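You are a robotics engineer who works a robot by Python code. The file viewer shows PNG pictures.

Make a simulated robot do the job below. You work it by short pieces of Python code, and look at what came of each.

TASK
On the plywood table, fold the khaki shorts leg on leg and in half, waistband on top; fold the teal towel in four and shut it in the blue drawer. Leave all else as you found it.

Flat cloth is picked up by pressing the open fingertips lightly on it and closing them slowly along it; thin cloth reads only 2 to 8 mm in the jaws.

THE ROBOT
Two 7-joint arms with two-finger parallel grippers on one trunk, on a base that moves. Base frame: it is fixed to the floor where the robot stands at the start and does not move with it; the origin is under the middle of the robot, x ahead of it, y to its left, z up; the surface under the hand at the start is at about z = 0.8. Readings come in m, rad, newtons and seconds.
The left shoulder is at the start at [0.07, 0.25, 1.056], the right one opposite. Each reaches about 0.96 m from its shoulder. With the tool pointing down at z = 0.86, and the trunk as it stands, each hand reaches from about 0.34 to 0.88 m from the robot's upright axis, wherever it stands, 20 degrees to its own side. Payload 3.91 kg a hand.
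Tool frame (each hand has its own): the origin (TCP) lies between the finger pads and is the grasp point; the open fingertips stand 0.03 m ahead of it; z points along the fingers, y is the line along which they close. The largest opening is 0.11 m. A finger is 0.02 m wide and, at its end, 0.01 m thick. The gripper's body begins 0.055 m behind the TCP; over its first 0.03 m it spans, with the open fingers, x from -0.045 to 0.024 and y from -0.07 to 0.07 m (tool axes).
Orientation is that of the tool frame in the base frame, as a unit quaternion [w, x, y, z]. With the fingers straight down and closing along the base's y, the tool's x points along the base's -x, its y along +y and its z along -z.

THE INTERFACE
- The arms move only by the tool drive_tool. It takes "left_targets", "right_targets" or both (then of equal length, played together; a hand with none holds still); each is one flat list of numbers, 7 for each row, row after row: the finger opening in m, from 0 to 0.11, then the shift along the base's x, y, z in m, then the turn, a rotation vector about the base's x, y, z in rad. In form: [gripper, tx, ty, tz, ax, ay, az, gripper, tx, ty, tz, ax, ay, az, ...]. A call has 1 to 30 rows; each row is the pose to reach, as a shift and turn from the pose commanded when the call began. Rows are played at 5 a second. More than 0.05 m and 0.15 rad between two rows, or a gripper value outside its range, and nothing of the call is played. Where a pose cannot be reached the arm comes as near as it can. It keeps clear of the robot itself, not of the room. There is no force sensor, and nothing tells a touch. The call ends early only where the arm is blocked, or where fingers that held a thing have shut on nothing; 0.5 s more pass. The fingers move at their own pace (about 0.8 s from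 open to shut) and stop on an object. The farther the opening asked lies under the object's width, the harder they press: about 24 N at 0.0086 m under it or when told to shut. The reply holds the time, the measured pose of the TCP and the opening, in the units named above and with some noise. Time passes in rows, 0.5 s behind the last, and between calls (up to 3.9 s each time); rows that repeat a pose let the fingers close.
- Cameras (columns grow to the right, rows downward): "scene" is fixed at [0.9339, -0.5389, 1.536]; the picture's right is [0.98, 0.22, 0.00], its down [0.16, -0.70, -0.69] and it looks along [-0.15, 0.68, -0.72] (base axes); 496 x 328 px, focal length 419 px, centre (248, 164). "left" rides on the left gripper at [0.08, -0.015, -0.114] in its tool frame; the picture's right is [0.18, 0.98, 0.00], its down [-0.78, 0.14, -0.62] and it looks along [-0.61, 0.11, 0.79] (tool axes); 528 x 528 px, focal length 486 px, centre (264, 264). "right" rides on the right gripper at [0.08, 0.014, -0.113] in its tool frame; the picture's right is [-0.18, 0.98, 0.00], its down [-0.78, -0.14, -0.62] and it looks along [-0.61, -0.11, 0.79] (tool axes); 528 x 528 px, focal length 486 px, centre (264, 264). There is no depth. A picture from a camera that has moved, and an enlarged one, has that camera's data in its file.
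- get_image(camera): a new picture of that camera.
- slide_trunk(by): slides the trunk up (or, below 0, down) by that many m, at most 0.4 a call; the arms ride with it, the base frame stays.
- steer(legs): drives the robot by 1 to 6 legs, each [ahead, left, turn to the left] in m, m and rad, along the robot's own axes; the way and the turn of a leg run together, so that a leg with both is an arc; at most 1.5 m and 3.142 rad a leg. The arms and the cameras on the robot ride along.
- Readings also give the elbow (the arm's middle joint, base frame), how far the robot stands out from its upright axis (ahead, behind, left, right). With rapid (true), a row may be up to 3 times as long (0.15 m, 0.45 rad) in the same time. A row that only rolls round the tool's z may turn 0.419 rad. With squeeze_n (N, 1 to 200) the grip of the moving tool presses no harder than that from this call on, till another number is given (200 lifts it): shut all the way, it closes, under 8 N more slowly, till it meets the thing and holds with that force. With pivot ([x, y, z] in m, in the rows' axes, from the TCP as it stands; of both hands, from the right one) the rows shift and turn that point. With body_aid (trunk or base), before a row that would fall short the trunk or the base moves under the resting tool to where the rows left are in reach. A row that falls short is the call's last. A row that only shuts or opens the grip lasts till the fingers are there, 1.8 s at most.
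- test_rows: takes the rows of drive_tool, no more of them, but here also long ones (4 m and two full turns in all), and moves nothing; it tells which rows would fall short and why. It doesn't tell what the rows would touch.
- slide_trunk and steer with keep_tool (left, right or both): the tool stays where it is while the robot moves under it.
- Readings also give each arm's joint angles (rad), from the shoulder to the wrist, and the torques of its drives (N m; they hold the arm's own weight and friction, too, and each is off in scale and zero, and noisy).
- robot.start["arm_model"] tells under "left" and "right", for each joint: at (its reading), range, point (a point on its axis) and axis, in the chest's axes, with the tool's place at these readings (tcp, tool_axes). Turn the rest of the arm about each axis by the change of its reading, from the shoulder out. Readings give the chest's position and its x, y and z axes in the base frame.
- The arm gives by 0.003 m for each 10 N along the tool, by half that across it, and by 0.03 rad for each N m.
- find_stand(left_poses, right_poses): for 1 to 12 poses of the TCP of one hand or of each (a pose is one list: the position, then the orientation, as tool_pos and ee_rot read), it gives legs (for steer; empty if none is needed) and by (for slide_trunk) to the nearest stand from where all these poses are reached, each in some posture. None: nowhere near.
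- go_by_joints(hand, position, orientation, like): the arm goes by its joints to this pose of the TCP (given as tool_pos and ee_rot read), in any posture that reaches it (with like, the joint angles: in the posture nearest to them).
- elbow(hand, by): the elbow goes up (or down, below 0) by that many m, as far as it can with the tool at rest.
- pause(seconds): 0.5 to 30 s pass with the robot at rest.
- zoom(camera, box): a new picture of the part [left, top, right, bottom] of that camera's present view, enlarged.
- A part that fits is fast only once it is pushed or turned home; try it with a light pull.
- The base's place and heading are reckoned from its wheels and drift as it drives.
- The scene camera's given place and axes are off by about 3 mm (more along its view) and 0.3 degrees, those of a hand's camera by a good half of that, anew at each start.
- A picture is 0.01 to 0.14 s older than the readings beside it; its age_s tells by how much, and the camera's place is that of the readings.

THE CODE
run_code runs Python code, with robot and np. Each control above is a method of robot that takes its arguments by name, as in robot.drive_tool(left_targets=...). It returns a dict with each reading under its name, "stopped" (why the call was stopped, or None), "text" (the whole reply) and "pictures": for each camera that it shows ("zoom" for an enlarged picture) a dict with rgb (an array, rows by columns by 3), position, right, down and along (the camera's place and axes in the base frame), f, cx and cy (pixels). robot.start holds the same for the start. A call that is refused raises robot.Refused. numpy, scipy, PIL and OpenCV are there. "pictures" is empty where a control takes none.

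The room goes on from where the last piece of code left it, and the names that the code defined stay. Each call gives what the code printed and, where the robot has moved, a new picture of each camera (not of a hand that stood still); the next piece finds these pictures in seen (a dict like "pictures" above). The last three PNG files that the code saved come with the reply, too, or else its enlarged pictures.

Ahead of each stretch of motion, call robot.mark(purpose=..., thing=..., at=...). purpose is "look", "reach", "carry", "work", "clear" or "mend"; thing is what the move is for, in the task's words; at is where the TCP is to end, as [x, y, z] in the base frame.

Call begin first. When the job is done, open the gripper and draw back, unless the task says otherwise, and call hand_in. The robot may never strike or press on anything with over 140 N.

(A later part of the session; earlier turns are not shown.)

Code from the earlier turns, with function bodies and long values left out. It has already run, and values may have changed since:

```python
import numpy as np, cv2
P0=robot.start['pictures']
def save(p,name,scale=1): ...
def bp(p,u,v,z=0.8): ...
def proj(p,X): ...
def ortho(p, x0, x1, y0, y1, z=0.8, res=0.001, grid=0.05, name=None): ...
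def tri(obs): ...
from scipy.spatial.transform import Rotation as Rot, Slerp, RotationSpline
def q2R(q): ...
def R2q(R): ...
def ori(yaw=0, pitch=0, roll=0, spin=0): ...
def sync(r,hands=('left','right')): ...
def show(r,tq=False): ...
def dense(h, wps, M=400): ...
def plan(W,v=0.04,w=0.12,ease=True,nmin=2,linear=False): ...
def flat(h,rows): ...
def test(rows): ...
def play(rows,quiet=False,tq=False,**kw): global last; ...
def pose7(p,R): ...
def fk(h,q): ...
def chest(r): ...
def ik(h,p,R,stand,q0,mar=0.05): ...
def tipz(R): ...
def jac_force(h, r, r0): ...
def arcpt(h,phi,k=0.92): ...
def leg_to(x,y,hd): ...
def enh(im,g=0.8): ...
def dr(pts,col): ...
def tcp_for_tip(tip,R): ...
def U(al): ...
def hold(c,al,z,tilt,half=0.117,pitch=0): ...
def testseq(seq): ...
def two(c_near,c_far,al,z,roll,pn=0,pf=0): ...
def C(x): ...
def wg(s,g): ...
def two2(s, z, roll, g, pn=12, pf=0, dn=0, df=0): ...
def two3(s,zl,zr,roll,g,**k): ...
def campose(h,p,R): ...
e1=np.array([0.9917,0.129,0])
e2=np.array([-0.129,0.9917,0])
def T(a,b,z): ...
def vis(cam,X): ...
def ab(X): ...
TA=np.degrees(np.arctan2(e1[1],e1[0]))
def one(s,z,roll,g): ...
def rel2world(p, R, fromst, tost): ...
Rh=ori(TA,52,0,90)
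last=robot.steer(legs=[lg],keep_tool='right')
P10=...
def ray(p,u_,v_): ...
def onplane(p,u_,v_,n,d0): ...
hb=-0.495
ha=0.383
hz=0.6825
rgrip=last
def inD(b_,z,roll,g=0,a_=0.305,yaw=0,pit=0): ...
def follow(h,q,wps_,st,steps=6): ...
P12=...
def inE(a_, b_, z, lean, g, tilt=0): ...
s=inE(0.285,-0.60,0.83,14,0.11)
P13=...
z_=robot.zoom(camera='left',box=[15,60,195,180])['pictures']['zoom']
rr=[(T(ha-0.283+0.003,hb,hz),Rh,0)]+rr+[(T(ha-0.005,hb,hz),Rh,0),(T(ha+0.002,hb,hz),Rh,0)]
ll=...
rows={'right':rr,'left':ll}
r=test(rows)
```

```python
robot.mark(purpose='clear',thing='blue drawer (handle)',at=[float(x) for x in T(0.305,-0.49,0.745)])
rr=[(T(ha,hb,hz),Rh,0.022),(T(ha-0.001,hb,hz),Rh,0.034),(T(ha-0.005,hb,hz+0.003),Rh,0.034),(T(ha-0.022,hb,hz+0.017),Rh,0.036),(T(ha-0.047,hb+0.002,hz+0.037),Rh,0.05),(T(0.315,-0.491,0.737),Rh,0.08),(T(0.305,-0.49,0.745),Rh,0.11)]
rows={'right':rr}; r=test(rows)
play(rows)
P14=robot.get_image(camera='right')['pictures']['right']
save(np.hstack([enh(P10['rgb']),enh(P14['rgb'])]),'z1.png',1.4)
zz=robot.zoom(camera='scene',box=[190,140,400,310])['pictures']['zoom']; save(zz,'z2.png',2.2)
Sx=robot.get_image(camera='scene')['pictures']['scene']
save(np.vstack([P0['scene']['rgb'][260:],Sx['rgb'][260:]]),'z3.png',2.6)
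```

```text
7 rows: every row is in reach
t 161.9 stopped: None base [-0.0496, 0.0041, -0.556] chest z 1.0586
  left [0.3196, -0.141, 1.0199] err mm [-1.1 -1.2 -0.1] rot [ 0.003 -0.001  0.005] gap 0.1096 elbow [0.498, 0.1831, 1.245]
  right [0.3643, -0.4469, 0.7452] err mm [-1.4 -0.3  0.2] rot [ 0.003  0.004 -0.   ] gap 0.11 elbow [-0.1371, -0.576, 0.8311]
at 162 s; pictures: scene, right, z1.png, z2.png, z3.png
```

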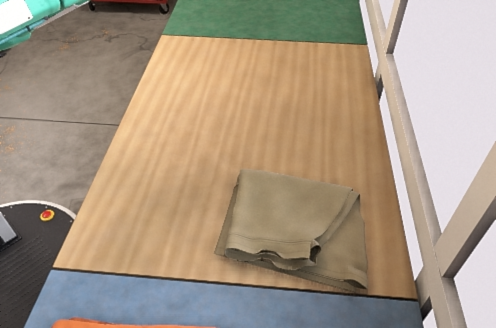

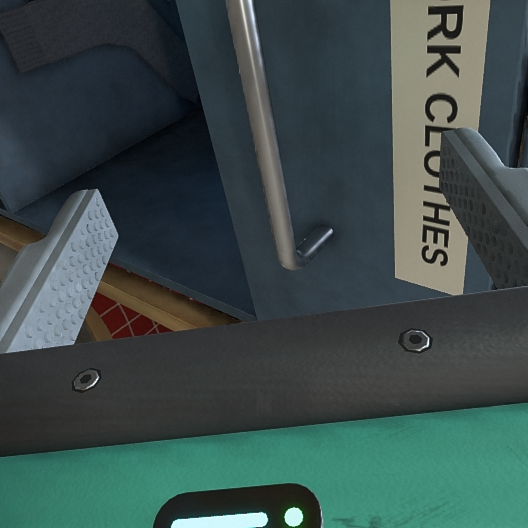

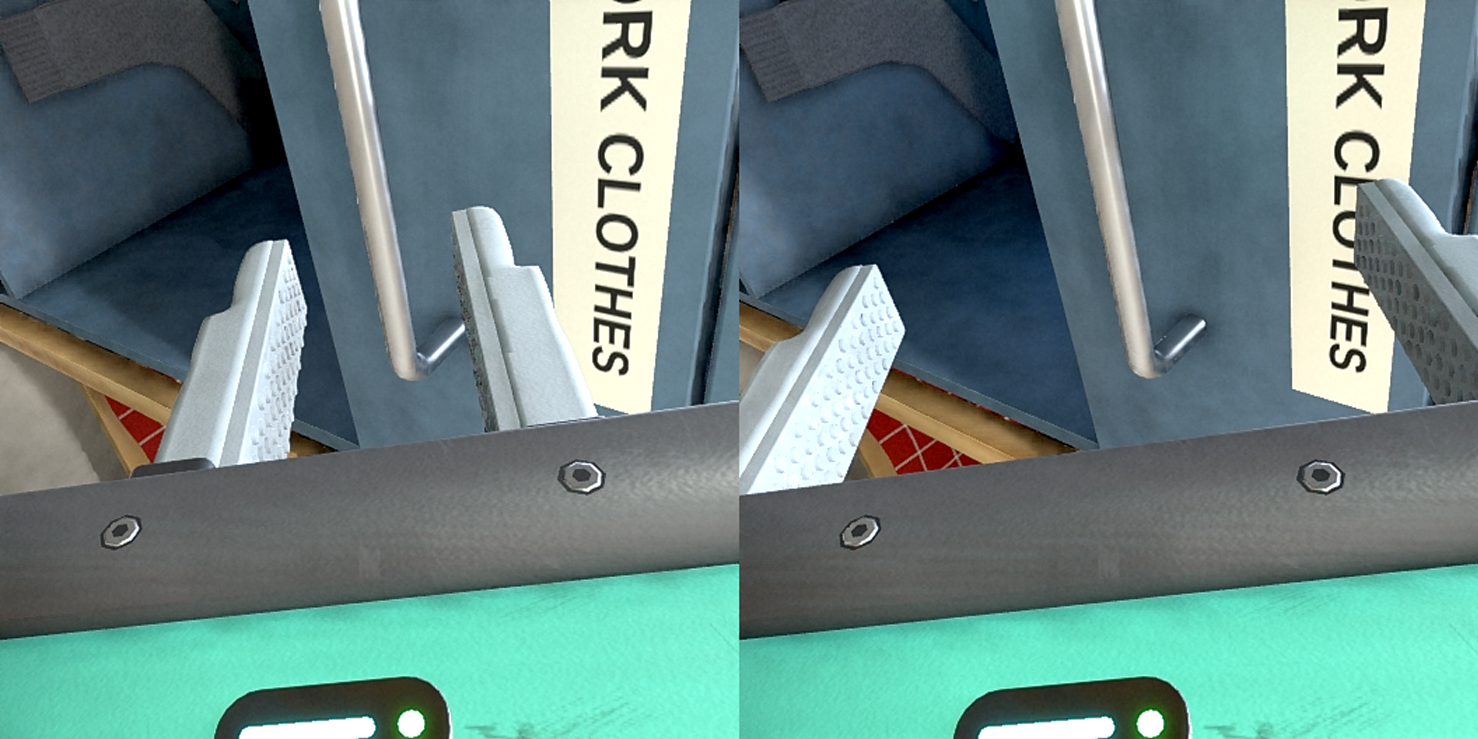

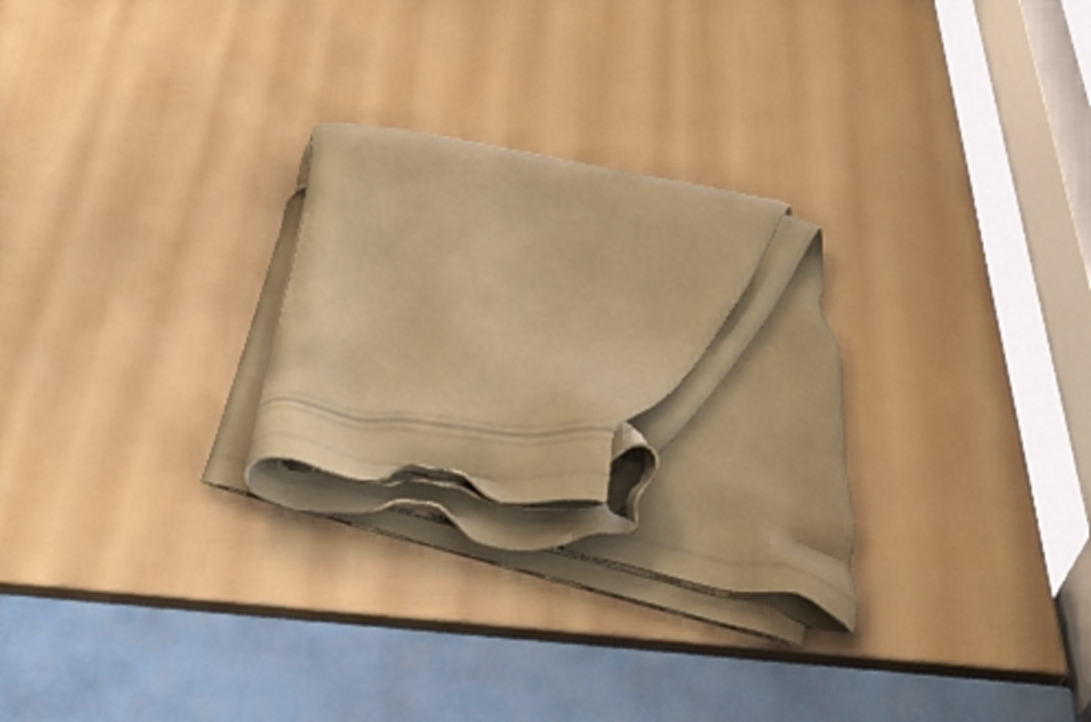

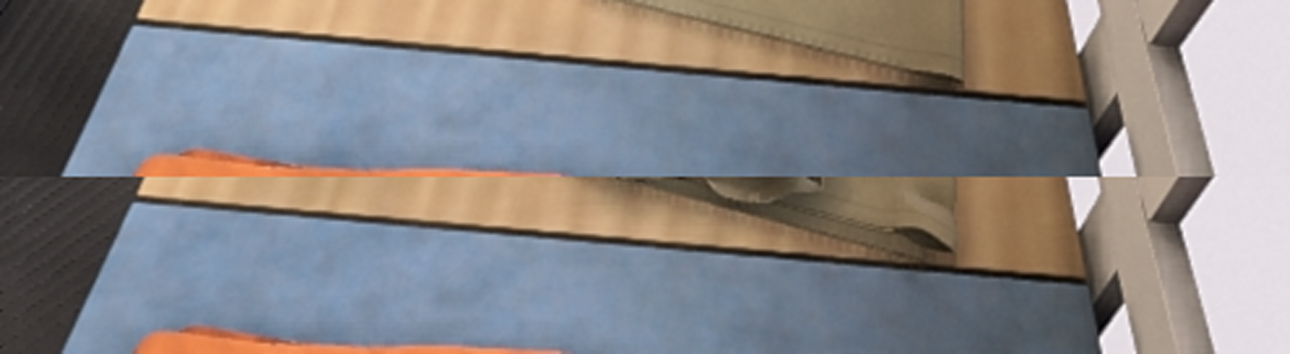

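Request:
hand_in()

```text
Handed in.
```

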